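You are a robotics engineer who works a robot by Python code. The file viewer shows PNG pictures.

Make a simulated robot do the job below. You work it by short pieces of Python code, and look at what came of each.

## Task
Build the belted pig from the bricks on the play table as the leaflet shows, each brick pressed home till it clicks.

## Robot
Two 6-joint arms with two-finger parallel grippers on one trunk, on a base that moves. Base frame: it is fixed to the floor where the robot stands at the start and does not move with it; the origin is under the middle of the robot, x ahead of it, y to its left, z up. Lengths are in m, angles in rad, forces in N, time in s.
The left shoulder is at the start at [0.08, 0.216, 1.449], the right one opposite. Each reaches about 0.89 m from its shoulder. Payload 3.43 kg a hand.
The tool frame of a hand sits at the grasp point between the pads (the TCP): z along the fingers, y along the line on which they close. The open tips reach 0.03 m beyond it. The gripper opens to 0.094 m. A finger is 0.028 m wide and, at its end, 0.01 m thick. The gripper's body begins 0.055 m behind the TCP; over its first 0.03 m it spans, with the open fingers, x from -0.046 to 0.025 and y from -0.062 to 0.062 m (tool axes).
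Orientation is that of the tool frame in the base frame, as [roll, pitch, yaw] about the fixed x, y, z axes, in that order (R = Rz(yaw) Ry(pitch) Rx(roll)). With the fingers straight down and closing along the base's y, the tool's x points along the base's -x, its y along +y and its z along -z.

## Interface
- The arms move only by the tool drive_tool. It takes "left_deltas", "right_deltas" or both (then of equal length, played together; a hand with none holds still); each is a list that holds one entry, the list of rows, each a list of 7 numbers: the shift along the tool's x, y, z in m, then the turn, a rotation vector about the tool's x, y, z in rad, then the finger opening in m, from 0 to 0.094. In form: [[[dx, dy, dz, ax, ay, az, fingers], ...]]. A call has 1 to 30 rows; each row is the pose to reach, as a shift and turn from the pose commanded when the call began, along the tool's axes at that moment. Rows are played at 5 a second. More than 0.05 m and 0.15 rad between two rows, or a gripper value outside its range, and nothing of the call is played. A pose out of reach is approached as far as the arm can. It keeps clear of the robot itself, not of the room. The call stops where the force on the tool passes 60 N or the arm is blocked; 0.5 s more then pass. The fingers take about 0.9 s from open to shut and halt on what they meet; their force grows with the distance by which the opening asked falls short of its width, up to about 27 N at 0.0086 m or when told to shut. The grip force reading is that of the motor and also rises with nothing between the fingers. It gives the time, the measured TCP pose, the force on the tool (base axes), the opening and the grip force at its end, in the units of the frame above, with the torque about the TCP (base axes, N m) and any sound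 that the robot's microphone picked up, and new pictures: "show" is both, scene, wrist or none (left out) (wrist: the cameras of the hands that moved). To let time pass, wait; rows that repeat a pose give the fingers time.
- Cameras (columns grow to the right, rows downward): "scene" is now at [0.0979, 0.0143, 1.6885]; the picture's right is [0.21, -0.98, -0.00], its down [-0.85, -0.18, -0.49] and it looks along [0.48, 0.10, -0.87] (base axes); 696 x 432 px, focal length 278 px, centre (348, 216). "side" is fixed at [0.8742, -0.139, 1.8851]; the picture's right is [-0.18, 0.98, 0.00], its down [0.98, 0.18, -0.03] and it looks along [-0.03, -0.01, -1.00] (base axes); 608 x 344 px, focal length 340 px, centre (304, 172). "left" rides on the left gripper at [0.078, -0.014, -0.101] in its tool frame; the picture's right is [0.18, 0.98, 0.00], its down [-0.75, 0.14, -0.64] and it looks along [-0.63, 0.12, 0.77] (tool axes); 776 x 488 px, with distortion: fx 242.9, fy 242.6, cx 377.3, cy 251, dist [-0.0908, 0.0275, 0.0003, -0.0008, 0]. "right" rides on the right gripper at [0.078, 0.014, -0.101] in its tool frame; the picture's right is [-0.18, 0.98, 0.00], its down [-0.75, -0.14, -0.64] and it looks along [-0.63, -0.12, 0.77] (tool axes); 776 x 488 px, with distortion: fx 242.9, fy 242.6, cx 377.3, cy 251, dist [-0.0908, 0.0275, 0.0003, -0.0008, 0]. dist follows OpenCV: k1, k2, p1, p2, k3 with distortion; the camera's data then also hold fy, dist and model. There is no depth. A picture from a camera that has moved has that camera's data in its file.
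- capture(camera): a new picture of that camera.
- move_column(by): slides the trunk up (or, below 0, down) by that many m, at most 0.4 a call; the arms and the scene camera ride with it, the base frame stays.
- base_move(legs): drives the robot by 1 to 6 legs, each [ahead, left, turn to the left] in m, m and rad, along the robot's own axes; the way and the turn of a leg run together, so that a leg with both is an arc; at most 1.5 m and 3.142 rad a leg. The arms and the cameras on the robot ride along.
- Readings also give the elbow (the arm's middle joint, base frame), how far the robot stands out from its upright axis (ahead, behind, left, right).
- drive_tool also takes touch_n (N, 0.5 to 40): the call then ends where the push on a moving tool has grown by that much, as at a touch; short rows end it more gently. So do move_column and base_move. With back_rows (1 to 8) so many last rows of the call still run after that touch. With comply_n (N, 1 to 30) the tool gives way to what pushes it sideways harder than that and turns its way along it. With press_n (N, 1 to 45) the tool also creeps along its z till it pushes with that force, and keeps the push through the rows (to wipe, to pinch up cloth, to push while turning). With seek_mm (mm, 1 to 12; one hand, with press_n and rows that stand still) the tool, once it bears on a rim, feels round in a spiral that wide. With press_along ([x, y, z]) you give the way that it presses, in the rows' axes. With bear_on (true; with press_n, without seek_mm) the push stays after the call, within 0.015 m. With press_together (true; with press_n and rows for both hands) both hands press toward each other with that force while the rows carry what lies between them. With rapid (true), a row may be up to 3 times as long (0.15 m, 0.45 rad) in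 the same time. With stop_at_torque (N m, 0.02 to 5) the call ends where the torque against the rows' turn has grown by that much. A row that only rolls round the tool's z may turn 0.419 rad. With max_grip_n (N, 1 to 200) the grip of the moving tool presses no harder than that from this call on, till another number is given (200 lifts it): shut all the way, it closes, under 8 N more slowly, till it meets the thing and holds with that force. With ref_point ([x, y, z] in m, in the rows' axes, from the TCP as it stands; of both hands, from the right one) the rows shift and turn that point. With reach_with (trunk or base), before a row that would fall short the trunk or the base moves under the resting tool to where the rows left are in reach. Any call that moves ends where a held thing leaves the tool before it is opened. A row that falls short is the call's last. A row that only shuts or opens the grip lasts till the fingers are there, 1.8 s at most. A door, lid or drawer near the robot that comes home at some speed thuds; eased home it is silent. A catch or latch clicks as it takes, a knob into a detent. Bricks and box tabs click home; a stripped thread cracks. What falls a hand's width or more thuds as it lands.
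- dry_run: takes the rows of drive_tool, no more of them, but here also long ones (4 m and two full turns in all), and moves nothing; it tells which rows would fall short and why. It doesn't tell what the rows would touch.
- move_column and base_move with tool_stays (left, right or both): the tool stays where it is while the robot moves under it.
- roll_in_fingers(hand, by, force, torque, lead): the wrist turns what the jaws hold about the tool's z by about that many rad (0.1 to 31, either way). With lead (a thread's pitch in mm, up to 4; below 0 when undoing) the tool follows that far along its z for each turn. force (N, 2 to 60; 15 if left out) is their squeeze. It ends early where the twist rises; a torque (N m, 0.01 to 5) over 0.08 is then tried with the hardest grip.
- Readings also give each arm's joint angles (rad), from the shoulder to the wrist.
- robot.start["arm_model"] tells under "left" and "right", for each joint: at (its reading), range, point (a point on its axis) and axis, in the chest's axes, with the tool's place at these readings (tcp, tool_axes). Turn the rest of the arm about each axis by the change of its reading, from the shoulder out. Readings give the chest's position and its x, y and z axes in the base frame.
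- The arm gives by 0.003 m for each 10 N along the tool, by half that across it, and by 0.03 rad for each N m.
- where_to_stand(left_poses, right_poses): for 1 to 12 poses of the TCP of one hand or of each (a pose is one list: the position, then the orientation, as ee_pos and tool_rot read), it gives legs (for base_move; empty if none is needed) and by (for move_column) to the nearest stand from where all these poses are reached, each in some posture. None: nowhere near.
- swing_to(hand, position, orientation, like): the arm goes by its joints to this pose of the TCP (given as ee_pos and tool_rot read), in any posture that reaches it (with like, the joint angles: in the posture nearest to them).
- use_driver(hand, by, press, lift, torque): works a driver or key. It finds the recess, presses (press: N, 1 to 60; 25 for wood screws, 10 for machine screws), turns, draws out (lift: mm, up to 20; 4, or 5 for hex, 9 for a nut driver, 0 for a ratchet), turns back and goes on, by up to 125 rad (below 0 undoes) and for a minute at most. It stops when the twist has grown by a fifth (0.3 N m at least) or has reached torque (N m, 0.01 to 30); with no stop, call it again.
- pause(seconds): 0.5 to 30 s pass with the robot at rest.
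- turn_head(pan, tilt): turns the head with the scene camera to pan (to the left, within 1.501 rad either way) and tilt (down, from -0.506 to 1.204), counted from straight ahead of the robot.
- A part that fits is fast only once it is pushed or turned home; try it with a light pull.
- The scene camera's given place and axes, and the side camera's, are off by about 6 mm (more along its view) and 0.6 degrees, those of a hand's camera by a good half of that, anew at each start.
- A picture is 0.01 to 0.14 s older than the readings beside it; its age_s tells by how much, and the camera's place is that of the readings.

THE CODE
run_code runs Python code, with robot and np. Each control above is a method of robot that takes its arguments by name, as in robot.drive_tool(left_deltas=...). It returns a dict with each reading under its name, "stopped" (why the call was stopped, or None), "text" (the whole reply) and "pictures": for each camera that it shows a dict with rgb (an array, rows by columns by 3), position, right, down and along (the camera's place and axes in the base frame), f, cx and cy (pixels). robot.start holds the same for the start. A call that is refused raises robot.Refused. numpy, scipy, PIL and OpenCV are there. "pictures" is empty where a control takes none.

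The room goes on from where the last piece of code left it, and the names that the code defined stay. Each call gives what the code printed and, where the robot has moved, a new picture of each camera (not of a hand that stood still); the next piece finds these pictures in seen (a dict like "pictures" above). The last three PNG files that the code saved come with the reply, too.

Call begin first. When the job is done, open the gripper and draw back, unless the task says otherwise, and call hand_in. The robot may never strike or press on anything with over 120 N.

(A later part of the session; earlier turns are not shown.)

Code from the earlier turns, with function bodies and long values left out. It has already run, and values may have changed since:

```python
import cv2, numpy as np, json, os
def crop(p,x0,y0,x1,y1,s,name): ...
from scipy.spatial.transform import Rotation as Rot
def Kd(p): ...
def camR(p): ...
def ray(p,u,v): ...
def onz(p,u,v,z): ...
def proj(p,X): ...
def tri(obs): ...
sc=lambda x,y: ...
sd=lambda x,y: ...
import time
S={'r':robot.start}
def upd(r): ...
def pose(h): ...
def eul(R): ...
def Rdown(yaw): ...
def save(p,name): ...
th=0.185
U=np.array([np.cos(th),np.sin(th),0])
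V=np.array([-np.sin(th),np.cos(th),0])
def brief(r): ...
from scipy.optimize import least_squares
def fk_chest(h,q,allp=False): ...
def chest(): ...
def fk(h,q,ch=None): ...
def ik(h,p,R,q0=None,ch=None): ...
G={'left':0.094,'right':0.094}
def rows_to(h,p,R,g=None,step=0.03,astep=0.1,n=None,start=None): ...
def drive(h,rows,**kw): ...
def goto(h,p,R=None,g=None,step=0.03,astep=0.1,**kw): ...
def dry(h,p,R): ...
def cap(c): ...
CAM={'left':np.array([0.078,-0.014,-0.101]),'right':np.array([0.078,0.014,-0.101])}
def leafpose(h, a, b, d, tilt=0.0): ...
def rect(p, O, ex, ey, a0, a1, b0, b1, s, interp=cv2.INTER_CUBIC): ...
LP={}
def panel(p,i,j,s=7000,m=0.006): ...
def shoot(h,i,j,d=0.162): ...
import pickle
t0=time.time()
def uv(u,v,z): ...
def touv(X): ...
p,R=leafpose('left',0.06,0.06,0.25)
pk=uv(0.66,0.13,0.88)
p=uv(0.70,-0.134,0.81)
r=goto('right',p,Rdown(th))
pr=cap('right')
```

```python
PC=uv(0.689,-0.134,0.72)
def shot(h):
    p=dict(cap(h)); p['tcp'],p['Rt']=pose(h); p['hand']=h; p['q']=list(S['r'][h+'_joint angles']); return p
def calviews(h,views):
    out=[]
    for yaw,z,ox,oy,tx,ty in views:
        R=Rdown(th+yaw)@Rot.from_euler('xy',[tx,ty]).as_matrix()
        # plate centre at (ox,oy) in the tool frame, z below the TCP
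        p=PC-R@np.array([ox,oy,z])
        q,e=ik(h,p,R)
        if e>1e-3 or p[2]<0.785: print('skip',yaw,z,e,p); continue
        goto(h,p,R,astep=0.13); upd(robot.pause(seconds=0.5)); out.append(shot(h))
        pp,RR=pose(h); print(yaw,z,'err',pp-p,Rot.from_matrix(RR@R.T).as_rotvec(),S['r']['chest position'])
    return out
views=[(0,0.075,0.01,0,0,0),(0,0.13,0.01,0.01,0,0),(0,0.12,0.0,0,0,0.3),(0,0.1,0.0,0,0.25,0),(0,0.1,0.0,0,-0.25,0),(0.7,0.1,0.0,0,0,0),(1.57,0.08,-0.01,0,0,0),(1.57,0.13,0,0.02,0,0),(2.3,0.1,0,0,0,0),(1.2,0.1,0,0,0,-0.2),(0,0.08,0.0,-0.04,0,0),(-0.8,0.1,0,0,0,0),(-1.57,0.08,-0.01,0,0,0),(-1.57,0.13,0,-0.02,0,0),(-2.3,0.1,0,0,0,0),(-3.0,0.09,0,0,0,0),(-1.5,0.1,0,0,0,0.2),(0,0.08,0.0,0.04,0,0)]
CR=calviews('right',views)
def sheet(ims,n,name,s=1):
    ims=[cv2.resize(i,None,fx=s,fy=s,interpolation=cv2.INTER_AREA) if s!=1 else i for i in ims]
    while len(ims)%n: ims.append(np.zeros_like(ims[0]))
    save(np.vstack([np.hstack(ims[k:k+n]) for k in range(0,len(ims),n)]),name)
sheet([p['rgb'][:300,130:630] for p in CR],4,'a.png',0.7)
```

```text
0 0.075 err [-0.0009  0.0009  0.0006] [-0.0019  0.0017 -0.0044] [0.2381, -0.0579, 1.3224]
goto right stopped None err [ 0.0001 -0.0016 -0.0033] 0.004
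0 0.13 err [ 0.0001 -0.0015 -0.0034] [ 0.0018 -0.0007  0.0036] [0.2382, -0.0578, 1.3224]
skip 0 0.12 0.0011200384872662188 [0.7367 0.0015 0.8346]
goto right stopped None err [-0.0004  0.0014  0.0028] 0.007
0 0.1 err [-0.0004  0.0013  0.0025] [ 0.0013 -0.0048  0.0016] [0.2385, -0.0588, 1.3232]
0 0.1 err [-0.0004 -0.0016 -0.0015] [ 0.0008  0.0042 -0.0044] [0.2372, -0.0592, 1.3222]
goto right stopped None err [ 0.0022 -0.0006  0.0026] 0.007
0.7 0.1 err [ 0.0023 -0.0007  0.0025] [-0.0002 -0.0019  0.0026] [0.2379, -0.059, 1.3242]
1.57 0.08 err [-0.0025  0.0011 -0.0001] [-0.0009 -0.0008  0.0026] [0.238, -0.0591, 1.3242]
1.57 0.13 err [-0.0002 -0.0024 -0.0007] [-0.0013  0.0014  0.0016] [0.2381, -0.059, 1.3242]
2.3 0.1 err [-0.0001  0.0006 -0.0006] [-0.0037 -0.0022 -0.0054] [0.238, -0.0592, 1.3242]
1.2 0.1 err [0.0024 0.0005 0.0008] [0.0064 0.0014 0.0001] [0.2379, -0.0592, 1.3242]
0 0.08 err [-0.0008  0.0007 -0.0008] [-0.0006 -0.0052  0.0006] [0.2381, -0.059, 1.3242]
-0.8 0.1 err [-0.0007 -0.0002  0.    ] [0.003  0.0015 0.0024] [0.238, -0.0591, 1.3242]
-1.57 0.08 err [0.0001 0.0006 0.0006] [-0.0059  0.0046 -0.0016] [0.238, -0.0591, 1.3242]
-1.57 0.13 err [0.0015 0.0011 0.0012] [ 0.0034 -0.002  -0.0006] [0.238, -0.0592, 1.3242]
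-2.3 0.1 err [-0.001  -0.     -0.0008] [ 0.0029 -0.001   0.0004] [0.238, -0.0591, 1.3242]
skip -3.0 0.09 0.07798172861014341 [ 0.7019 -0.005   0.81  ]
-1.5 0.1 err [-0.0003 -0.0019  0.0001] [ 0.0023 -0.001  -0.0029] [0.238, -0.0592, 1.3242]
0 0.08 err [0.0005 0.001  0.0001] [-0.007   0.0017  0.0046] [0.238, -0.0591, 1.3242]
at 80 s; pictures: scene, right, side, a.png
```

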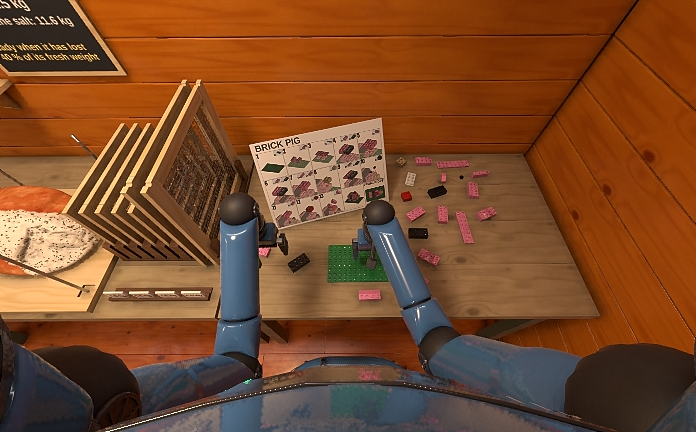

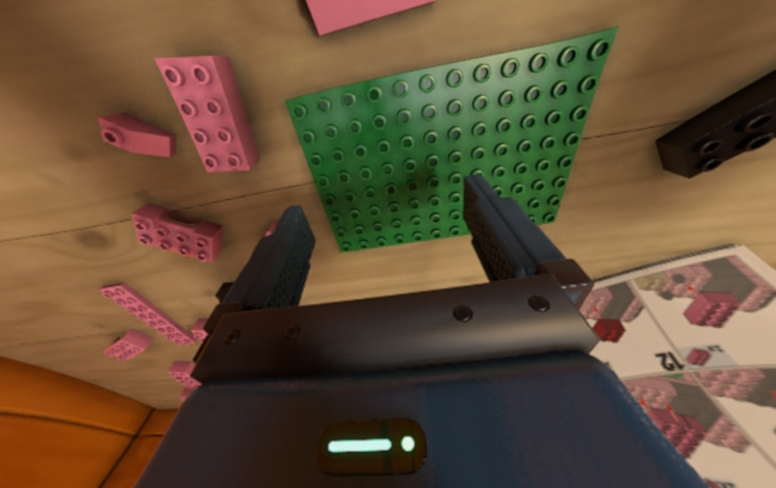

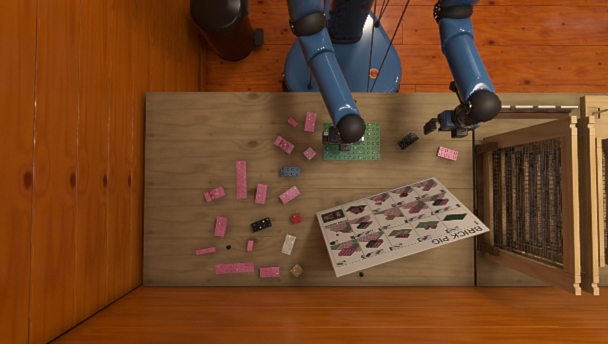

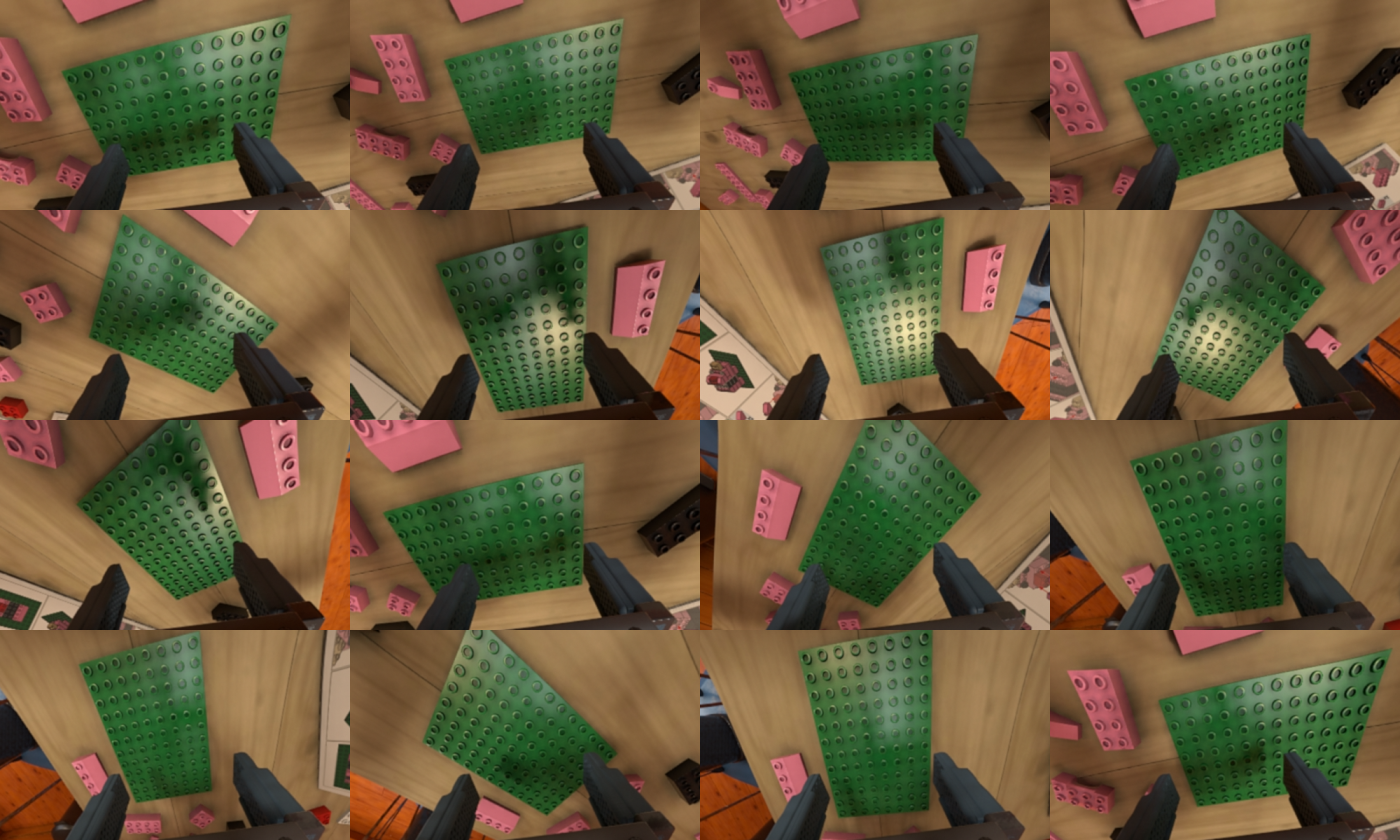

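```python
from scipy.ndimage import map_coordinates
def lin(rgb): return (rgb/255.)**2.2
def samp(img,P2):
    return np.stack([map_coordinates(img[...,c],[P2[...,1],P2[...,0]],order=1,mode='nearest') for c in range(3)],-1)
def fproj(p,X,o=None,Rc=None):
    K,d=Kd(p); o=p['position'] if o is None else o; Rc=camR(p) if Rc is None else Rc
    Xc=(X-o)@Rc; z=np.maximum(Xc[...,2],1e-4); x=Xc[...,0]/z;y=Xc[...,1]/z; r2=x*x+y*y
    f=1+d[0]*r2+d[1]*r2*r2
    return np.stack([K[0,0]*(x*f+2*d[2]*x*y+d[3]*(r2+2*x*x))+K[0,2],K[1,1]*(y*f+d[2]*(r2+2*y*y)+2*d[3]*x*y)+K[1,2]],-1)
def corr(p,c):
    Rc=camR(p); return np.array(p['position'])+Rc@c[:3],Rc@Rot.from_rotvec(c[3:6]).as_matrix()
def plate_pts(pl,n=40):
    cx,cy,cz,ya,L,W=pl; eu=np.array([np.cos(ya),np.sin(ya),0]);ev=np.array([-np.sin(ya),np.cos(ya),0]);C=np.array([cx,cy,cz])
    t=np.linspace(-.47,.47,n)[:,None]
    X=np.vstack([C+eu*W/2+ev*L*t,C-eu*W/2+ev*L*t,C+ev*L/2+eu*W*t,C-ev*L/2+eu*W*t])
    N=np.repeat(np.array([eu,-eu,ev,-ev]),n,0); T=np.repeat(np.array([ev,ev,eu,eu]),n,0)
    return X,N,T
def green_edges(p,o,Rc,pl,rng):
    X,N,T=plate_pts(pl); a=fproj(p,X,o,Rc); t=fproj(p,X+T*1e-4,o,Rc)-a; t/=np.linalg.norm(t,axis=1)[:,None]
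    n=np.c_[-t[:,1],t[:,0]]; s=np.sign(((fproj(p,X+N*1e-4,o,Rc)-a)*n).sum(1)); n*=s[:,None]
    img=p['rgb'].astype(float); ss=np.arange(-rng-3,rng+3.01,0.25); out=[]
    for k in range(len(X)):
        if not(6<a[k,0]<770 and 6<a[k,1]<285): continue
        if (o-X[k])@N[k]>0.0: continue   # side face in view
        pr=np.mean([samp(img,a[k]+ss[:,None]*n[k]+w*t[k]) for w in (-1,0,1)],0)
        g=(pr[:,0]-pr[:,1])/(pr[:,0]+pr[:,1]+1); d=g[8:]-g[:-8]; m=np.argmax(d[8:-8])+12
        ci=pr[m-12:m-7].mean(0);co=pr[m+8:m+13].mean(0)
        if not(ci[1]>ci[0]*1.03 and co[0]>co[1]*1.1 and co[1]>co[2]*1.2 and co[0]>70): continue
        w=(pr[m-10:m+11,0]-pr[m-10:m+11,1]-(ci[0]-ci[1]))/((co[0]-co[1])-(ci[0]-ci[1]))
        e=ss[m+10]+0.125-np.clip(w,0,1).sum()*0.25
        out.append((k,*(a[k]+e*n[k]),*n[k]))
    return np.array(out)
def calib(views,x0,fixsize=False,verbose=True,its=(12,5,2,2)):
    x=np.array(x0,float)
    for rng in its:
        E=[green_edges(p,*corr(p,x[:6]),x[6:],rng) for p in views]
        def f(x,split=False):
            X,_,_=plate_pts(x[6:]); r=[((fproj(p,X[e[:,0].astype(int)],*corr(p,x[:6]))-e[:,1:3])*e[:,3:5]).sum(1) for p,e in zip(views,E)]
            if split: return r
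            return np.concatenate(r+([1e5*(x[10:]-x0[10:])] if fixsize else []))
        s=least_squares(f,x,loss='soft_l1',f_scale=0.4,x_scale=1e-3); x=s.x
    if verbose: print([ (len(r),round(float(np.sqrt(np.mean(r**2))),2)) for r in f(x,True)])
    return x,E
x,E=calib(CR,np.r_[np.zeros(6),PC+[0,0,0.003],th,0.192,0.128]); print(np.round(x,5))
for p,e in zip(CR,E):
    X,_,_=plate_pts(x[6:])
    f=lambda d:((fproj(p,plate_pts(x[6:]+np.r_[d,0,0])[0][e[:,0].astype(int)],*corr(p,x[:6]))-e[:,1:3])*e[:,3:5]).sum(1)
    s=least_squares(f,np.zeros(4),loss='soft_l1',f_scale=.3,x_scale=1e-3); print(np.round(s.x*1000,2),round(np.sqrt(np.mean(s.fun**2)),2))
```

```text
[(93, 1.54), (111, 0.68), (85, 0.4), (79, 0.68), (99, 0.77), (101, 0.34), (144, 0.42), (116, 0.57), (79, 0.37), (80, 0.55), (129, 0.45), (143, 0.53), (156, 0.64), (120, 0.64), (137, 1.47), (93, 0.9)]
[-0.0022 -0.0014  0.0051 -0.0085 -0.0032 -0.0066  0.7004 -0.0004  0.7248  0.1953  0.1909  0.1269]
[ 0.36 -0.64 -1.57 -0.55] 0.49
[ 0.73 -0.23  0.77  0.17] 0.17
[ 0.13  0.08 -0.62 -0.23] 0.21
[-0.12  0.5  -0.74  2.85] 0.41
[ 0.5  -0.61 -0.84  0.32] 0.15
[ 0.14  0.3  -0.4  -0.22] 0.26
[ 0.08 -0.25  0.6  -0.46] 0.27
[-0.28  0.22  0.91 -0.06] 0.23
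[ 0.08 -1.24  0.83 -0.39] 0.23
[ 0.96  0.25  0.02 -1.63] 0.23
[-0.08  0.09  0.76  0.91] 0.24
[-0.24 -0.33  0.29  1.03] 0.25
[ 0.22  0.34 -1.15 -0.29] 0.23
[-0.54  0.31 -0.12  1.93] 0.27
[ 1.52  0.28 -0.31  1.29] 0.15
[ 1.24  0.98 -0.56  1.44] 0.2
at 80 s; pictures: none, as the robot has not moved
```

```python
CAL={'right':x[:6].copy()}; PL=x[6:].copy()
def freepose(p,c,pl,rots=True):
    o,Rc=corr(p,c); d=np.zeros(6)
    for rng in (4,2):
        g=lambda d:(o+d[:3],Rot.from_rotvec(d[3:]).as_matrix()@Rc)
        e=green_edges(p,*g(d),pl,rng); X=plate_pts(pl)[0][e[:,0].astype(int)]
        f=lambda d:np.r_[((fproj(p,X,*g(d))-e[:,1:3])*e[:,3:5]).sum(1),d[3:5]*(30 if rots else 1e5)]
        s=least_squares(f,d,loss='soft_l1',f_scale=.3,x_scale=1e-3); d=s.x
    o2,R2=g(d); dR=Rot.from_rotvec(d[3:]).as_matrix()
    return o2+dR@(p['tcp']-o)-p['tcp'],d[3:],np.sqrt(np.mean(s.fun**2))
for p in CR:
    a,b,c=freepose(p,CAL['right'],PL); print(np.round(a*1000,2),np.round(b*1000,1),round(c,2))
print('small moves')
goto('right',PC+[0,0,0.095],Rdown(th))
T=[]
for d in ([0,0,0],[0,0,0],[.0005,0,0],[.0005,0,0],[.0005,0,0],[.0005,0,0],[-.0005,0,0],[-.0005,0,0],[-.0005,0,0],[0,.0005,0],[0,.0005,0],[0,.0005,0],[0,-.0005,0],[0,-.0005,0],[0,-.0005,0],[0,0,.001],[0,0,.001],[0,0,.001]):
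    drive('right',[list(d)+[0,0,0,0.094]]); p=shot('right'); T.append(p)
    a,b,c=freepose(p,CAL['right'],PL,False); R0=Rdown(th)
    print(d,'read',np.round(R0.T@(p['tcp']-T[0]['tcp'])*1000,2),'seen',np.round(R0.T@(p['tcp']+a-T[0]['tcp'])*1000,2),S['r']['right_tool_rot'],round(c,2),S['r']['clock'])
```

```text
[0.28 0.38 1.63] [ 2.2  6.1 -1.7] 0.28
[-0.01 -0.89 -1.  ] [7.2 3.8 1. ] 0.14
[-0.81 -1.15  1.28] [ 8.1 -2.1  2. ] 0.15
[ 1.97 -0.92  0.02] [ 4.9 10.6  1.3] 0.3
[0.74 0.66 0.68] [-0.   7.9 -1.1] 0.17
[0.48 0.47 0.53] [-6.1  6.6  0.3] 0.19
[ 1.35  1.45 -0.57] [-8.6 10.   0.6] 0.19
[ 0.6   0.55 -0.84] [-6.3  3.3  0.7] 0.17
[ 0.55  1.24 -0.48] [-1.9  5.9  0.7] 0.22
[-0.92 -0.96  0.48] [5.8 3.6 3.1] 0.21
[-0.7  -0.97 -0.88] [ 7.6 -7.2 -0.7] 0.14
[-0.29 -0.13 -0.07] [ 5.  -5.5 -0.8] 0.2
[-0.81 -0.68  1.34] [ 2.5 -4.2  0.4] 0.23
[-0.05  0.41  0.09] [-5.1 -5.1 -1.1] 0.22
[-1.49 -0.62  0.39] [ 2.3  0.9 -1. ] 0.17
[-0.18 -1.58  0.01] [5.5 5.9 0.2] 0.14
small moves
[0, 0, 0] read [0. 0. 0.] seen [-0.7  -0.41 -0.12] [3.139, 0.0, -2.962] 0.21 81.2
[0, 0, 0] read [-0.04  0.2  -0.1 ] seen [-0.78 -0.09 -0.23] [3.139, 0.0, -2.962] 0.22 81.5
[0.0005, 0, 0] read [0. 0. 0.] seen [-0.75 -0.31 -0.11] [3.139, 0.0, -2.962] 0.21 81.8
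[0.0005, 0, 0] read [ 1.4  -0.96 -2.1 ] seen [ 2.17 -0.6  -1.72] [3.139, 0.0, -2.962] 0.21 82.2
[0.0005, 0, 0] read [ 1.48 -0.84 -2.  ] seen [ 2.26 -0.52 -1.66] [3.139, 0.0, -2.962] 0.21 82.5
[0.0005, 0, 0] read [ 1.65 -0.1  -1.8 ] seen [ 1.13  0.46 -1.69] [3.139, 0.0, -2.962] 0.19 82.9
[-0.0005, 0, 0] read [ 1.73  0.02 -1.7 ] seen [ 1.27  0.66 -1.59] [3.139, 0.0, -2.962] 0.17 83.2
[-0.0005, 0, 0] read [ 1.65 -0.1  -1.7 ] seen [ 1.19  0.48 -1.59] [3.139, 0.0, -2.962] 0.17 83.5
[-0.0005, 0, 0] read [ 0.69  0.64 -1.1 ] seen [ 1.51  0.16 -1.62] [3.139, 0.0, -2.962] 0.21 83.9
[0, 0.0005, 0] read [-0.33  0.65 -1.9 ] seen [ 0.6  -0.15 -1.8 ] [3.139, 0.0, -2.962] 0.21 84.4
[0, 0.0005, 0] read [ 0.48  0.7  -1.2 ] seen [ 1.12  1.23 -1.59] [3.139, 0.0, -2.962] 0.2 85.1
[0, 0.0005, 0] read [ 2.06  1.5  -2.4 ] seen [ 2.96  1.28 -3.93] [3.139, 0.0, -2.962] 0.2 85.9
[0, -0.0005, 0] read [ 0.92  1.09 -0.4 ] seen [-0.18  1.23 -0.46] [3.139, 0.0, -2.962] 0.2 86.4
[0, -0.0005, 0] read [ 0.93  0.99 -0.4 ] seen [-0.17  1.18 -0.47] [3.139, 0.0, -2.962] 0.21 86.7
[0, -0.0005, 0] read [ 0.74 -0.17 -1.5 ] seen [ 0.61 -1.01 -1.71] [3.139, 0.0, -2.962] 0.2 87.2
[0, 0, 0.001] read [ 0.74 -0.17 -1.5 ] seen [ 0.66 -1.03 -1.75] [3.139, 0.0, -2.962] 0.19 87.5
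[0, 0, 0.001] read [0.2  0.04 1.4 ] seen [0.66 0.14 0.56] [3.139, 0.0, -2.962] 0.16 87.9
[0, 0, 0.001] read [2.29 0.83 1.2 ] seen [1.89 1.07 1.24] [3.139, 0.0, -2.962] 0.2 88.4
at 88 s; pictures: scene, right, side
```

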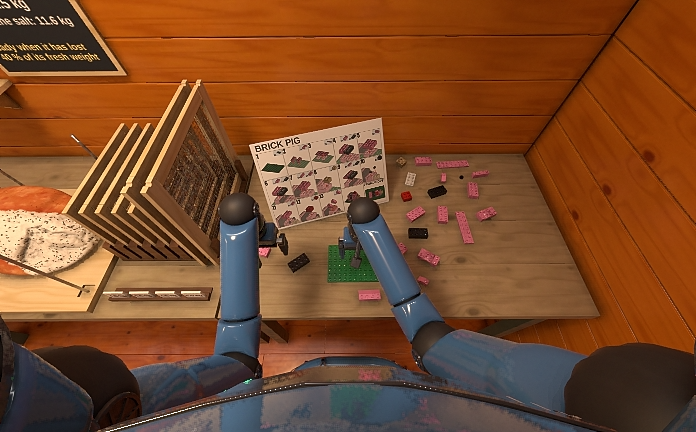

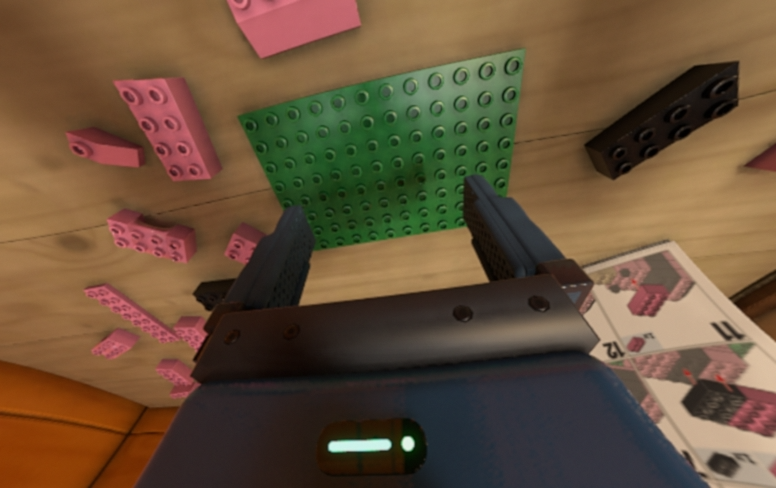

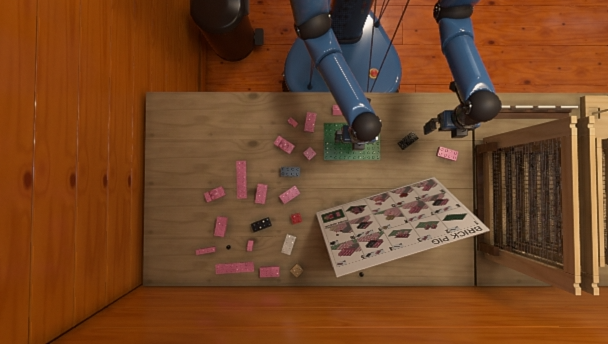

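```python
from scipy.sparse import lil_matrix
def bundle(views,x0,sp=0.0006,sr=0.002,fix=(),its=(5,2,2),spx=0.5):
    n=len(views); x=np.r_[x0,np.zeros(6*n)]
    def cp(k,x):
        p=views[k]; o,Rc=corr(p,x[:6]); d=x[12+6*k:18+6*k]; dR=Rot.from_rotvec(d[3:]).as_matrix()
        return p['tcp']+d[:3]+dR@(o-p['tcp']),dR@Rc
    for rng in its:
        E=[green_edges(p,*cp(k,x),x[6:12],rng) for k,p in enumerate(views)]
        def f(x):
            X=plate_pts(x[6:12])[0]; r=[]
            for k,(p,e) in enumerate(zip(views,E)):
                q=((fproj(p,X[e[:,0].astype(int)],*cp(k,x))-e[:,1:3])*e[:,3:5]).sum(1)/spx
                r.append(q/(1+q*q)**.25)
            D=x[12:].reshape(n,6)/np.array([sp]*3+[sr]*3)
            return np.concatenate(r+[D.ravel(),[1e6*(x[i]-x0[i]) for i in fix]])
        s=least_squares(f,x,x_scale=1e-3,max_nfev=8); x=s.x
    cov=np.linalg.inv(s.jac.T@s.jac)
    return x,np.sqrt(np.diag(cov))[:12]
t0=time.time()
x,sd_=bundle(CR+T[::3],np.r_[CAL['right'],PL]); print(np.round(x[:12]*1000,2),np.round(sd_*1000,2)); print(np.round(x[12:].reshape(-1,6)*1000,2)); print(time.time()-t0)
CAL['right']=x[:6].copy(); PL=x[6:12].copy()
def seen_tcp(p):
    a,b,c=freepose(p,CAL[p['hand']],PL,False); return p['tcp']+a,b,c
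p0=seen_tcp(shot('right'))[0]; cum=np.zeros(3)
for d in ([0,0,-.01],[0,0,.01],[0,0,-.01],[0,0,.01],[.003,0,0],[.003,0,0],[-.003,0,0],[-.003,0,0],[0,.003,0],[0,.003,0],[0,-.003,0],[0,-.003,0],[0,0,-.01],[0,0,.01]):
    drive('right',[list(d)+[0,0,0,0.094]]); cum+=d; p=shot('right'); a=seen_tcp(p)[0]
    upd(robot.pause(seconds=1)); b=seen_tcp(shot('right'))[0]
    print(d,'err',np.round((R0.T@(a-p0)-cum)*1000,2),'after 1s',np.round((R0.T@(b-p0)-cum)*1000,2),S['r']['right_tool_rot'],S['r']['chest position'],S['r']['right_joint angles'])
```

```text
[ -2.54  -0.4    5.28  -3.88  -6.74   5.99 700.49  -0.28 724.51 182.8  191.24 127.16] [0.61 1.07 1.76 0.83 4.73 5.68 0.18 0.18 1.48 7.34 1.25 0.83]
[[-0.16  0.64  1.4   0.67  1.43  0.72]
 [-0.43 -0.06 -1.02  0.12  0.22  0.15]
 [-0.25  0.04  0.69 -0.36 -0.2   0.81]
 [ 0.64 -0.29  0.21 -0.36 -0.2  -0.76]
 [-0.15  0.62  0.49  0.59  0.18 -1.4 ]
 [-0.35 -0.15  0.36 -0.78  0.37 -0.31]
 [ 0.17  0.33 -0.55 -1.39  0.26 -0.21]
 [ 0.27 -0.2  -0.77 -0.2  -0.32  0.19]
 [-0.05  0.4  -0.4   0.86  0.38 -0.56]
 [-0.61  0.07  0.19 -0.45  0.49  1.23]
 [ 0.11 -0.07 -0.76  0.48 -0.85 -0.96]
 [ 0.58  0.49 -0.2   0.59 -0.47 -1.15]
 [-0.01 -0.42  1.27 -1.39  0.54 -0.14]
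 [ 0.71 -0.03  0.14 -1.38 -0.55 -1.48]
 [-1.16 -0.23  0.36 -0.69  1.75 -0.45]
 [-1.04 -0.9  -0.13 -0.47  1.62 -0.21]
 [ 0.75 -0.2  -0.06 -0.38 -1.32  1.7 ]
 [-0.45  0.26 -0.6   0.19  0.7   0.51]
 [ 0.4   0.7  -0.27  0.51 -0.72  1.21]
 [-0.34 -0.73 -0.33 -0.97  0.76  0.52]
 [ 1.    0.35 -0.07  0.27 -1.26  0.01]
 [ 0.38 -0.62  0.03 -1.09 -0.49  1.04]]
11.190337896347046
[0, 0, -0.01] err [-0.4  -1.38 -1.05] after 1s [-0.62 -1.24 -0.77] [3.139, 0.0, -2.962] [0.238, -0.0591, 1.3242] [-0.443, 0.208, 0.0, 1.641, 0.003, -1.847, 0.447]
[0, 0, 0.01] err [-0.29 -1.41 -0.23] after 1s [-0.03 -1.08 -0.33] [3.139, 0.0, -2.962] [0.238, -0.0591, 1.3242] [-0.443, 0.204, 0.0, 1.613, 0.003, -1.815, 0.447]
[0, 0, -0.01] err [-1.54 -1.44  0.13] after 1s [-1.63 -1.51  0.23] [3.139, 0.0, -2.962] [0.238, -0.0591, 1.3242] [-0.443, 0.208, 0.0, 1.639, 0.003, -1.845, 0.447]
[0, 0, 0.01] err [ 0.83 -0.39  0.76] after 1s [ 0.83 -0.35  0.46] [3.139, 0.0, -2.962] [0.238, -0.0591, 1.3242] [-0.445, 0.202, 0.0, 1.614, 0.003, -1.815, 0.449]
[0.003, 0, 0] err [-0.23  0.23  0.23] after 1s [-0.2   0.13  0.47] [3.139, 0.0, -2.962] [0.238, -0.0591, 1.3242] [-0.447, 0.195, 0.0, 1.623, 0.003, -1.817, 0.45]
[0.003, 0, 0] err [-0.29 -2.11  0.56] after 1s [-0.25 -2.11  0.6 ] [3.139, 0.0, -2.962] [0.238, -0.0591, 1.3242] [-0.45, 0.19, 0.0, 1.632, 0.003, -1.82, 0.454]
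[-0.003, 0, 0] err [-1.42  0.42 -0.49] after 1s [-1.47  0.48 -0.52] [3.139, 0.0, -2.962] [0.238, -0.0591, 1.3242] [-0.447, 0.195, 0.0, 1.625, 0.003, -1.819, 0.45]
[-0.003, 0, 0] err [-0.56 -1.86 -1.08] after 1s [-0.53 -1.76 -1.21] [3.139, 0.0, -2.962] [0.2379, -0.0591, 1.3242] [-0.442, 0.202, 0.0, 1.614, 0.003, -1.815, 0.445]
[0, 0.003, 0] err [-0.01 -0.25 -1.36] after 1s [-0.21 -0.47 -1.38] [3.139, 0.0, -2.962] [0.238, -0.0591, 1.3242] [-0.449, 0.206, 0.0, 1.611, 0.003, -1.817, 0.452]
[0, 0.003, 0] err [-0.45 -2.4  -0.16] after 1s [-0.47 -2.36 -0.28] [3.139, 0.0, -2.962] [0.238, -0.0591, 1.3242] [-0.456, 0.209, 0.0, 1.607, 0.003, -1.813, 0.459]
[0, -0.003, 0] err [ 0.31 -1.35 -0.51] after 1s [ 0.11 -1.24 -0.24] [3.139, 0.0, -2.962] [0.238, -0.0591, 1.3242] [-0.45, 0.206, 0.0, 1.611, 0.003, -1.815, 0.454]
[0, -0.003, 0] err [-0.16 -0.22 -2.28] after 1s [ 0.06 -0.13 -2.12] [3.139, 0.0, -2.962] [0.238, -0.0591, 1.3242] [-0.443, 0.204, 0.0, 1.614, 0.003, -1.815, 0.447]
[0, 0, -0.01] err [ 0.92 -1.27  0.2 ] after 1s [ 1.07 -1.16  0.33] [3.139, 0.0, -2.962] [0.238, -0.0591, 1.3242] [-0.445, 0.206, 0.0, 1.641, 0.003, -1.845, 0.449]
[0, 0, 0.01] err [-1.79 -0.31  0.27] after 1s [-1.6  -0.37  0.02] [3.139, 0.0, -2.962] [0.238, -0.0591, 1.3242] [-0.447, 0.204, 0.0, 1.611, 0.003, -1.813, 0.449]
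at 111 s; pictures: scene, side
```

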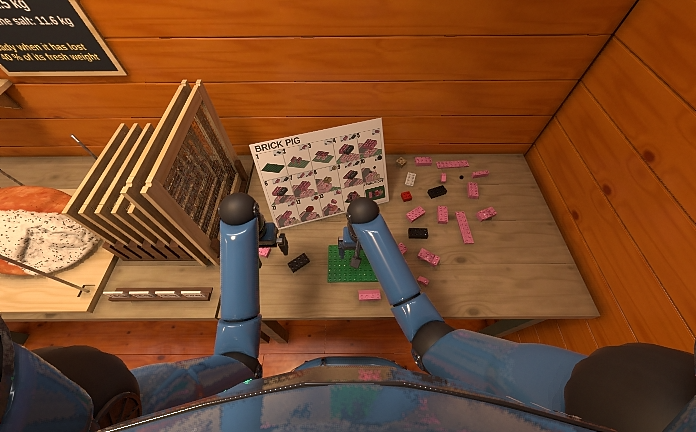

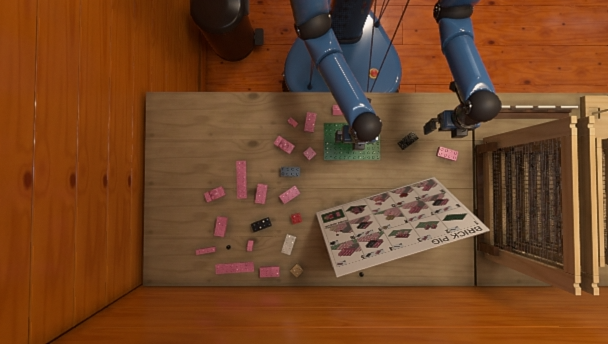

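```python
goto('right',uv(0.70,-0.134,0.85),Rdown(th)); goto('right',uv(0.72,-0.45,0.85),Rdown(th))
goto('left',uv(0.70,0.0,0.86),Rdown(th))
views=[(0,0.075,0.01,0,0,0),(0,0.13,0.01,0.01,0,0),(0,0.11,0.0,0,0,0.25),(0,0.1,0.0,0,0.3,0),(0,0.1,0.0,0,-0.3,0),(0,0.1,0.0,0,0,-0.4),(0.7,0.1,0.0,0,0,0),(1.57,0.08,-0.01,0,0,0),(1.57,0.13,0,0.02,0,0),(2.3,0.1,0,0,0,0),(2.9,0.1,0,0,0,0),(1.2,0.1,0,0,0,-0.2),(0,0.08,0.0,-0.08,0,0),(-0.8,0.1,0,0,0,0),(-1.57,0.08,-0.01,0,0,0),(-1.57,0.13,0,-0.02,0,0),(-2.3,0.1,0,0,0,0),(-1.5,0.1,0,0,0,0.2),(0,0.08,0.0,0.08,0,0)]
import io,contextlib
with contextlib.redirect_stdout(io.StringIO()) as f: CL=calviews('left',views)
print([l for l in f.getvalue().splitlines() if 'skip' in l or 'stopped' in l and 'None' not in l])
x,E=calib(CL,np.r_[np.zeros(6),PL]); print(np.round(x*1000,2))
x,sd_=bundle(CL,x); print(np.round(x[:12]*1000,2),np.round(sd_*1000,2)); print(np.round(x[12:].reshape(-1,6).std(0)*1000,2))
CAL['left']=x[:6].copy(); PLl=x[6:12].copy()
sheet([p['rgb'] for p in CL if abs(Rot.from_matrix(p['Rt']@Rdown(th).T).as_rotvec()[2])>2.0],2,'a.png')
```

```text
goto right stopped None err [-0.0011 -0.0039  0.0023] 0.005
goto left stopped None err [-0.0017 -0.0009  0.0031] 0.01
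['skip 2.9 0.1 0.08418356474441858 [ 0.7019 -0.005   0.82  ]']
[(79, 0.83), (94, 0.41), (118, 0.51), (83, 0.38), (57, 0.8), (92, 0.85), (108, 0.62), (100, 0.43), (116, 0.83), (68, 0.83), (95, 0.46), (87, 0.37), (135, 0.41), (140, 1.47), (135, 0.96), (123, 0.66), (126, 0.42), (44, 0.45)]
[ -0.45   0.5   -2.04  -5.44   1.66  -6.46 699.71   0.45 728.   196.93 189.65 126.16]
[ -0.1    1.21  -1.22  -0.86  -1.78  -1.31 699.82   0.4  727.21 191.13 190.04 126.42] [0.44 0.75 1.29 0.91 2.99 3.54 0.18 0.18 1.   4.54 0.94 0.63]
[0.48 0.44 0.43 0.87 0.71 1.03]
at 152 s; pictures: scene, right, left, side, a.png
```

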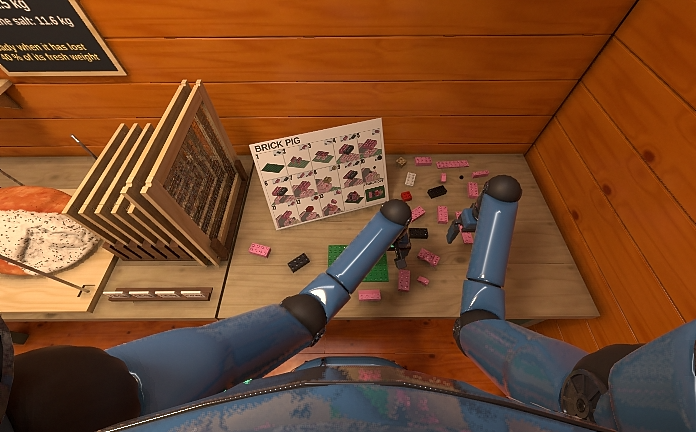

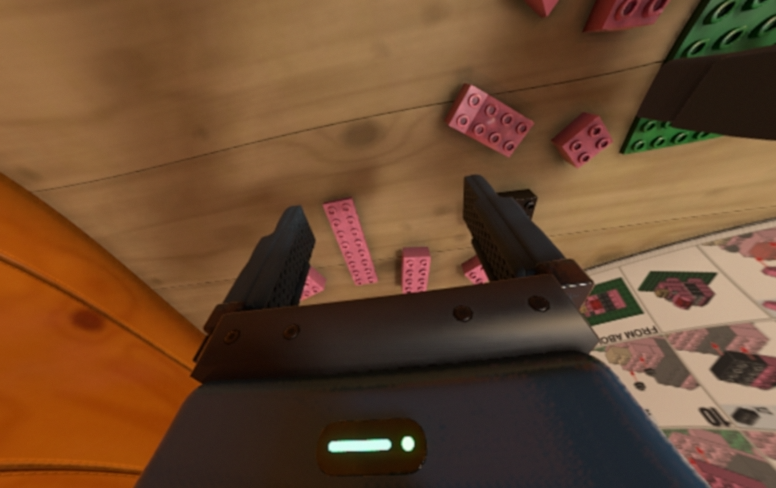

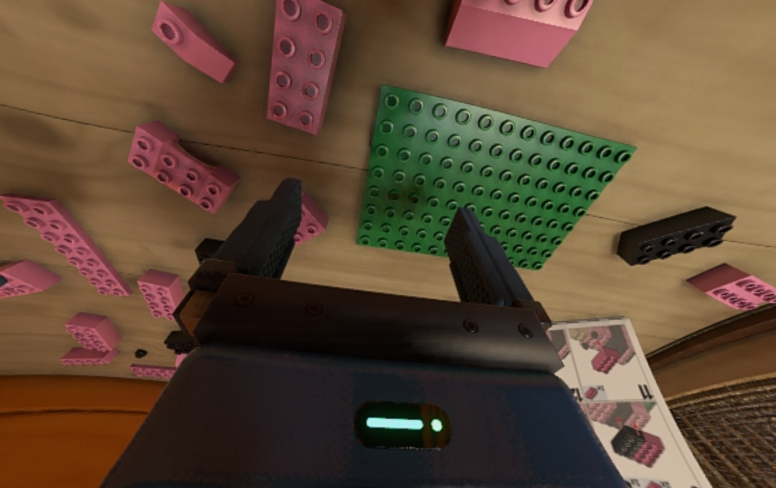

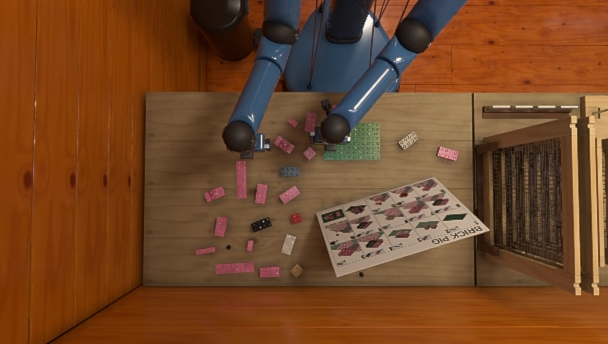

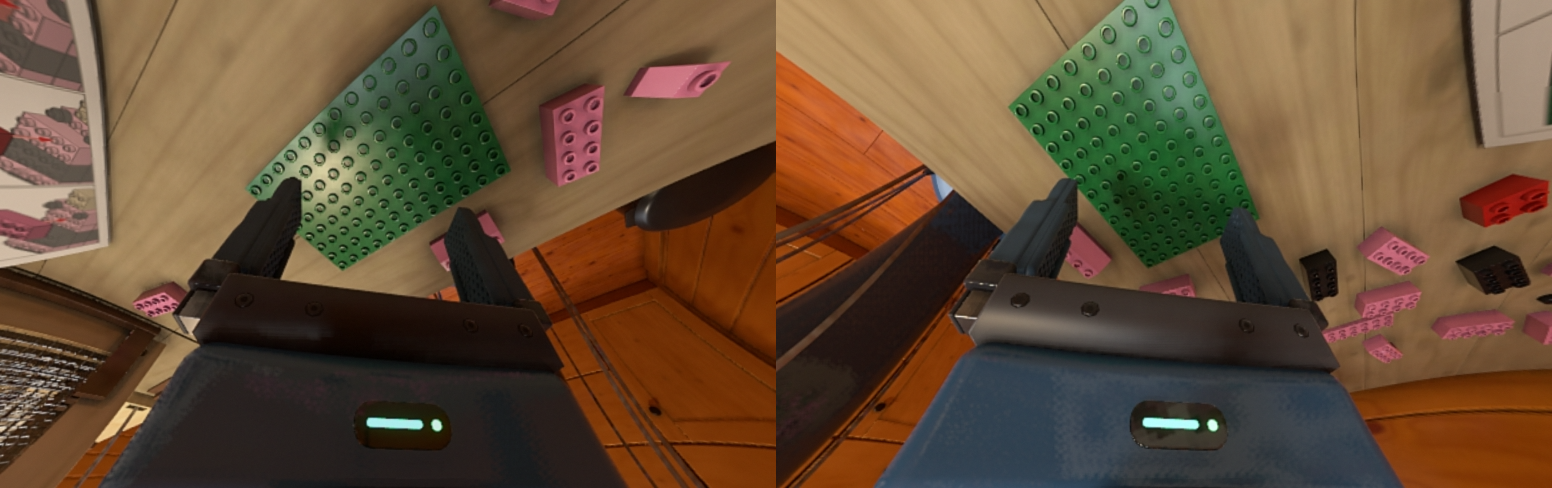

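```python
def down(h,dist,touch=3,step=0.003,g=None,**kw):
    n=int(np.ceil(dist/step)); g=G[h] if g is None else g
    return drive(h,[[0,0,dist*(i+1)/n,0,0,0,g] for i in range(n)],touch_n=touch,**kw)
def grip(h,g,n=1,**kw): return drive(h,[[0,0,0,0,0,0,g]]*n,**kw)
goto('left',uv(0.80,-0.12,0.80),Rdown(th),g=0.0); goto('left',uv(0.80,-0.12,0.765),Rdown(th))
for k in range(3):
    r=down('left',0.025,touch=3,step=0.002); print(r['stopped'],r['left_ee_pos'],r['left_wrist_force'],r['left_finger_gap'])
    r=upd(robot.pause(seconds=0.5)); print(r['left_ee_pos'],r['left_wrist_force'])
    if k==0: pL=shot('left'); print(r['text'])
    drive('left',[[0,0,-0.008,0,0,0,0]])
goto('left',uv(0.80,-0.12,0.82),Rdown(th)); goto('left',uv(0.72,0.1,0.84),Rdown(th))
goto('right',uv(0.80,-0.14,0.82),Rdown(th),g=0.0); goto('right',uv(0.80,-0.14,0.765),Rdown(th))
for k in range(3):
    r=down('right',0.025,touch=3,step=0.002); print(r['stopped'],r['right_ee_pos'],r['right_wrist_force'],r['right_finger_gap'])
    r=upd(robot.pause(seconds=0.5)); print(r['right_ee_pos'],r['right_wrist_force'])
    if k==0: pR=shot('right')
    drive('right',[[0,0,-0.008,0,0,0,0]])
save(np.hstack([cv2.resize(p['rgb'][130:330,280:480],None,fx=4,fy=4,interpolation=cv2.INTER_CUBIC) for p in (pL,pR)]),'a.png')
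```

```text
goto left stopped None err [ 0.0007 -0.     -0.0033] 0.005
stopped in row 10 (left hand): the force on the tool changed by as much as was asked; the commanded pose now lies on the row's line, as far along as the tool got [0.8103, 0.0277, 0.7494] [-0.8, 0.0, 0.7] 0.0004
[0.8101, 0.0278, 0.7504] [0.0, -0.9, 0.1]
clock: 157.8
left_ee_pos: [0.8101, 0.0278, 0.7504]
left_tool_rot: [-3.138, 0.006, -2.959]
left_wrist_force: [0.0, -0.9, 0.1]
left_mean force: [-0.74, -0.27, 0.72]
left_moment: [-0.02, 0.02, 0.02]
left_finger_gap: 0.0004
left_grasp_force: 21.3
left_joint angles: [-0.44, 0.634, 0.0, 0.745, 0.0, -1.37, 0.44]
left_elbow: [0.513, 0.1072, 1.0482]
right_ee_pos: [0.7882, -0.3127, 0.8511]
right_tool_rot: [-3.14, -0.001, -2.952]
right_wrist_force: [-0.5, 0.5, -0.7]
right_mean force: [0.1, -0.13, 0.07]
right_moment: [-0.02, -0.01, 0.02]
right_finger_gap: 0.0937
right_grasp_force: 0.0
right_joint angles: [0.312, 0.251, 0.0, 1.676, -0.003, -1.927, -0.319]
right_elbow: [0.4817, -0.2689, 0.9839]
trunk travel left (down, up): [-0.655, 0.185]
robot x, y, heading: [0.2407, -0.057, 0.183]
stands out: [0.628, 0.407, 0.364, 0.412]
chest position: [0.2388, -0.0582, 1.3225]
chest axes: [[0.9834, 0.1814, -0.0002], [-0.1814, 0.9834, 0.0002], [0.0002, -0.0001, 1.0]]
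head pan, tilt: [-0.002, 1.0]
stopped in row 6 (left hand): the force on the tool changed by as much as was asked; the commanded pose now lies on the row's line, as far along as the tool got [0.8099, 0.0283, 0.7508] [-0.6, 0.0, 0.2] 0.0004
[0.8098, 0.0283, 0.7508] [0.8, -0.5, 0.2]
stopped in row 6 (left hand): the force on the tool changed by as much as was asked; the commanded pose now lies on the row's line, as far along as the tool got [0.8099, 0.0266, 0.7515] [-1.3, 0.1, 1.0] 0.0004
[0.8099, 0.0265, 0.7515] [-0.5, 0.5, 0.1]
stopped in row 11 (right hand): the force on the tool changed by as much as was asked; the commanded pose now lies on the row's line, as far along as the tool got [0.8123, 0.0085, 0.7498] [0.2, -1.0, 0.4] 0.0
[0.8123, 0.0085, 0.7498] [-0.2, 0.2, 0.3]
stopped in row 6 (right hand): the force on the tool changed by as much as was asked; the commanded pose now lies on the row's line, as far along as the tool got [0.8126, 0.0108, 0.7494] [-0.4, -0.6, 1.3] 0.0
[0.8128, 0.0109, 0.7495] [-0.2, 0.3, 0.4]
stopped in row 6 (right hand): the force on the tool changed by as much as was asked; the commanded pose now lies on the row's line, as far along as the tool got [0.811, 0.0093, 0.7495] [0.8, 0.1, 1.6] 0.0
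[0.811, 0.0093, 0.7495] [-0.1, -0.7, 1.4]
at 181 s; pictures: scene, right, left, side, a.png
```

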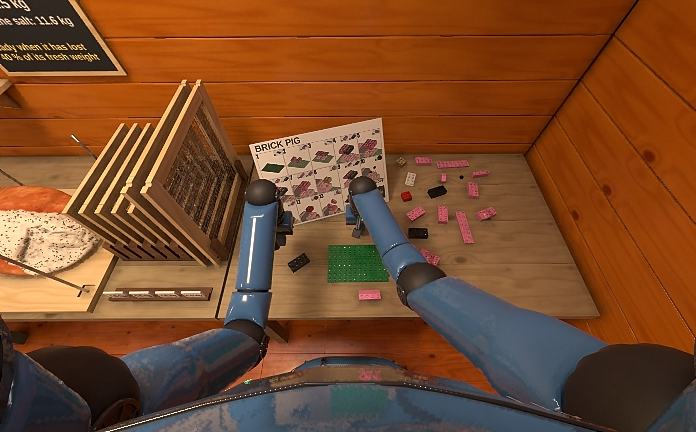

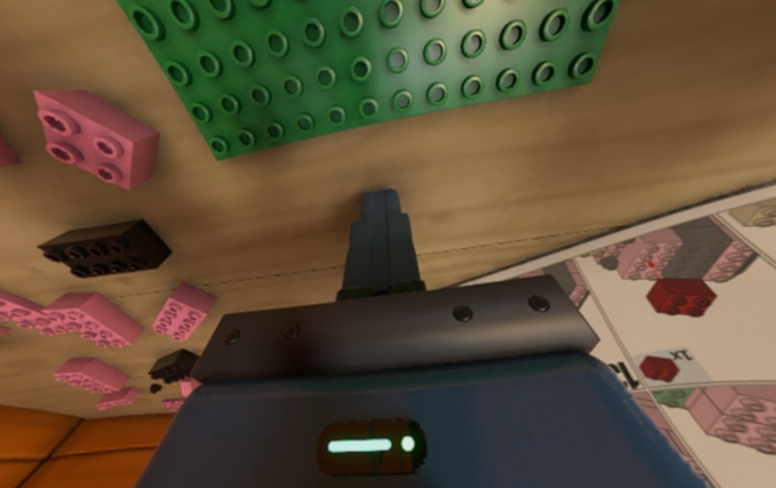

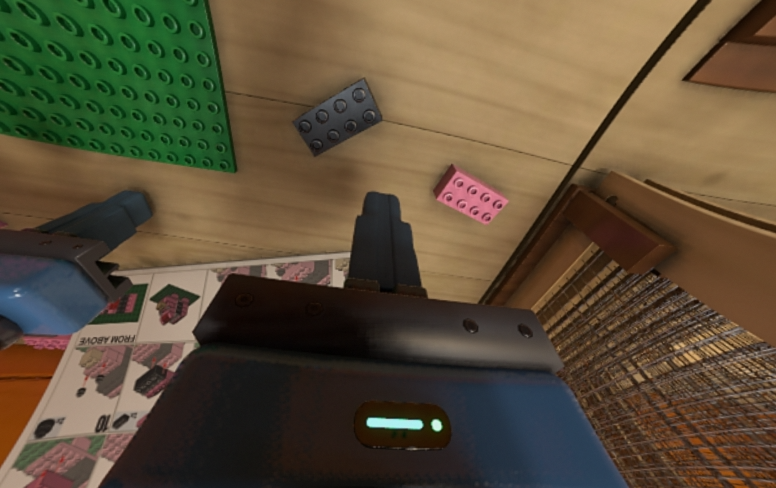

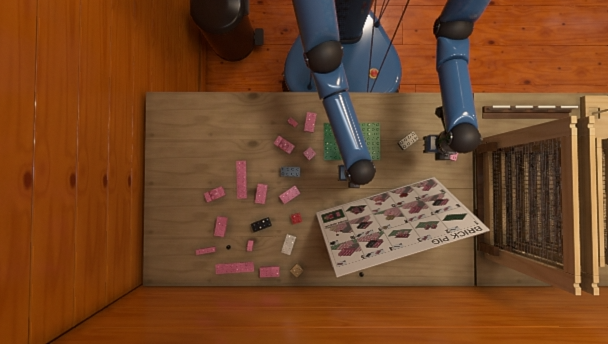

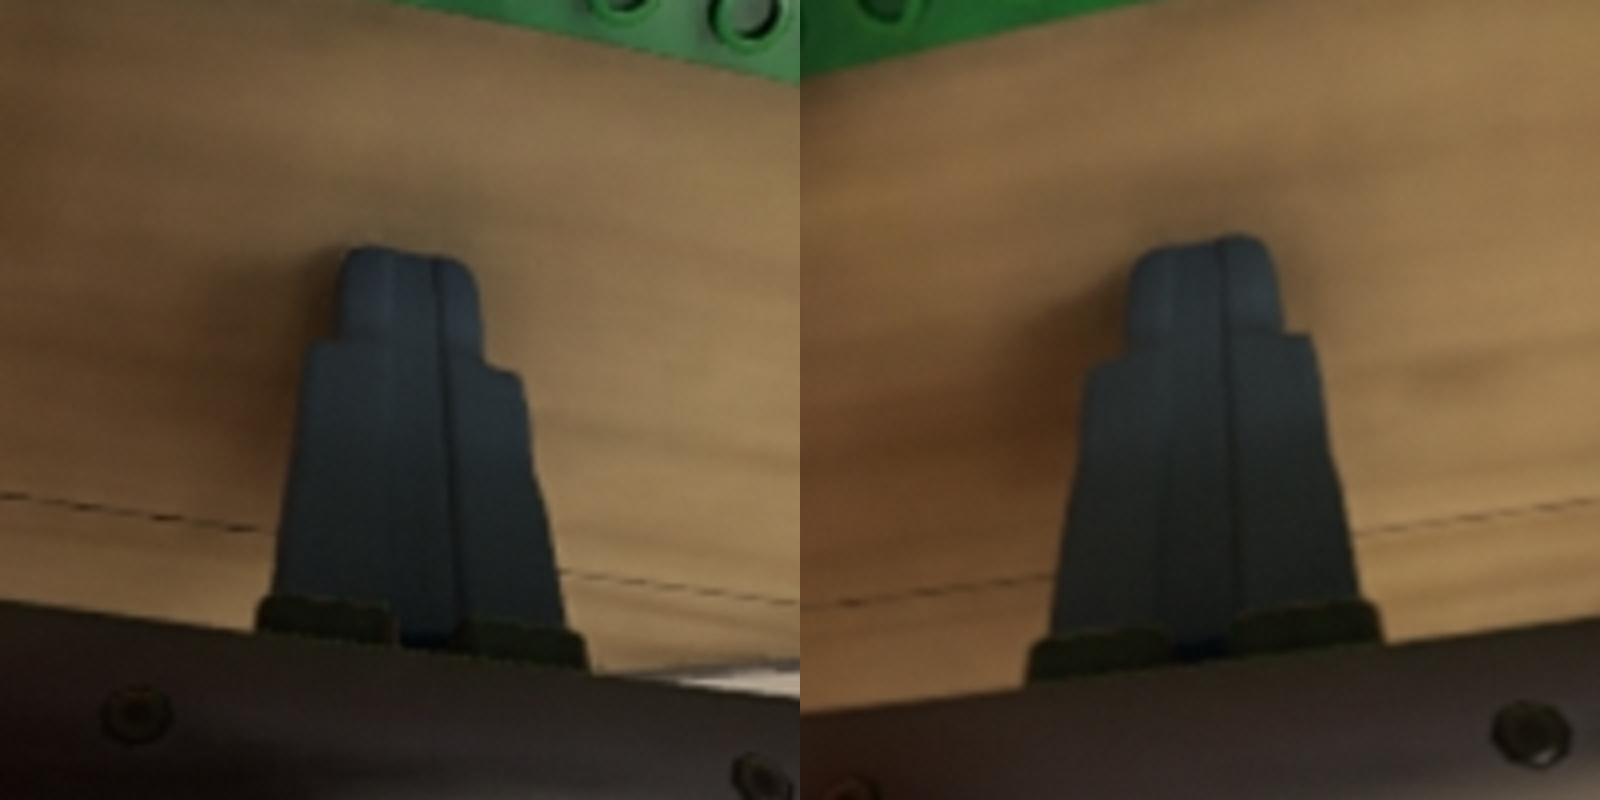

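```python
def bundle2(views,c0,pl0,sp=0.0006,sr=0.0012,pri=None,its=(3,2),spx=0.5):
    n=len(views); x=np.r_[c0['left'],c0['right'],pl0,np.zeros(6*n)]; off={'left':0,'right':6}
    def cp(k,x):
        p=views[k]; i=off[p['hand']]; o,Rc=corr(p,x[i:i+6]); d=x[18+6*k:24+6*k]; dR=Rot.from_rotvec(d[3:]).as_matrix()
        return p['tcp']+d[:3]+dR@(o-p['tcp']),dR@Rc
    for rng in its:
        E=[green_edges(p,*cp(k,x),x[12:18],rng) for k,p in enumerate(views)]
        def fv(k,x):
            X=plate_pts(x[12:18])[0]; e=E[k]
            q=((fproj(views[k],X[e[:,0].astype(int)],*cp(k,x))-e[:,1:3])*e[:,3:5]).sum(1)/spx
            return np.r_[q/(1+q*q)**.25,x[18+6*k:24+6*k]/np.array([sp]*3+[sr]*3)]
        fp=lambda x:np.r_[[(x[i]-m)/s for i,(m,s) in pri.items()],x[:12]/np.array(([.0035]*3+[.006]*3)*2)]
        for it in range(5):
            H=np.zeros((len(x),)*2);g=np.zeros(len(x))
            for k in list(range(n))+[-1]:
                idx=list(range(18))+(list(range(18+6*k,24+6*k)) if k>=0 else []); F=(lambda x:fv(k,x)) if k>=0 else fp
                r=F(x); J=np.array([(F(x+1e-6*np.eye(len(x))[i])-r)/1e-6 for i in idx]).T
                H[np.ix_(idx,idx)]+=J.T@J; g[idx]+=J.T@r
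            x=x-np.linalg.solve(H,g)
    return x,np.sqrt(np.diag(np.linalg.inv(H)))[:18]
allv=CL+CR+T[::3]+[pL,pR]
for pri in ({14:(0.7264,0.01)},{14:(0.7264,0.0001)}):
    x,s_=bundle2(allv,CAL,PL,pri=pri); print(np.round(x[:18]*1000,2),'\n',np.round(s_*1000,2),np.round(x[18:].reshape(-1,6).std(0)*1000,2))
CAL={'left':x[:6].copy(),'right':x[6:12].copy()}; PL=x[12:18].copy()
# side look at the right fingers
goto('right',uv(0.76,-0.16,0.86),Rdown(th),g=0.03)
Rl=Rdown(th-np.pi/2)@Rot.from_euler('y',0.9).as_matrix(); print(Rl)
pl_=uv(0.76,-0.05,0.86); print(ik('left',pl_,Rl), Rl@np.array([0,0,1]), pl_+Rl@CAM['left'])
Rl=Rdown(th-np.pi/2)@Rot.from_euler('y',-0.9).as_matrix(); print(ik('left',pl_,Rl), Rl@np.array([0,0,1]), pl_+Rl@CAM['left'])
```

```text
[ -0.01   1.41  -1.87  -0.52  -3.62   0.86  -2.77   0.88   3.57  -3.64  -3.3    1.77 700.16   0.05 726.57 188.39 191.26 127.2 ] 
 [0.29 0.54 0.76 0.76 1.6  1.84 0.28 0.54 0.75 0.7  1.6  1.84 0.12 0.12 0.75 2.28 0.48 0.32] [0.6  0.64 0.55 0.45 0.37 0.63]
[ -0.01   1.3   -1.75  -0.53  -3.63   0.87  -2.77   0.77   3.69  -3.63  -3.3    1.77 700.16   0.06 726.4  188.39 191.26 127.2 ] 
 [0.29 0.28 0.52 0.75 1.6  1.84 0.28 0.26 0.51 0.7  1.6  1.84 0.12 0.12 0.1  2.28 0.48 0.32] [0.6  0.63 0.54 0.44 0.37 0.63]
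[[-0.1143  0.9829 -0.1441]
 [ 0.611   0.1839  0.77  ]
 [ 0.7833  0.     -0.6216]]
(array([-0.6165,  0.647 ,  0.    ,  0.8233, -0.7651, -1.9715, -1.0761]), np.float64(4.116116051724186e-10)) [-0.1441  0.77   -0.6216] [0.7481 0.058  0.9839]
(array([-0.006 ,  0.2824,  0.    ,  1.4115,  0.9031, -1.6408, -1.4685]), np.float64(8.387495336069814e-09)) [ 0.1441 -0.77   -0.6216] [0.719  0.2135 0.8617]
at 182 s; pictures: scene, right, side
```

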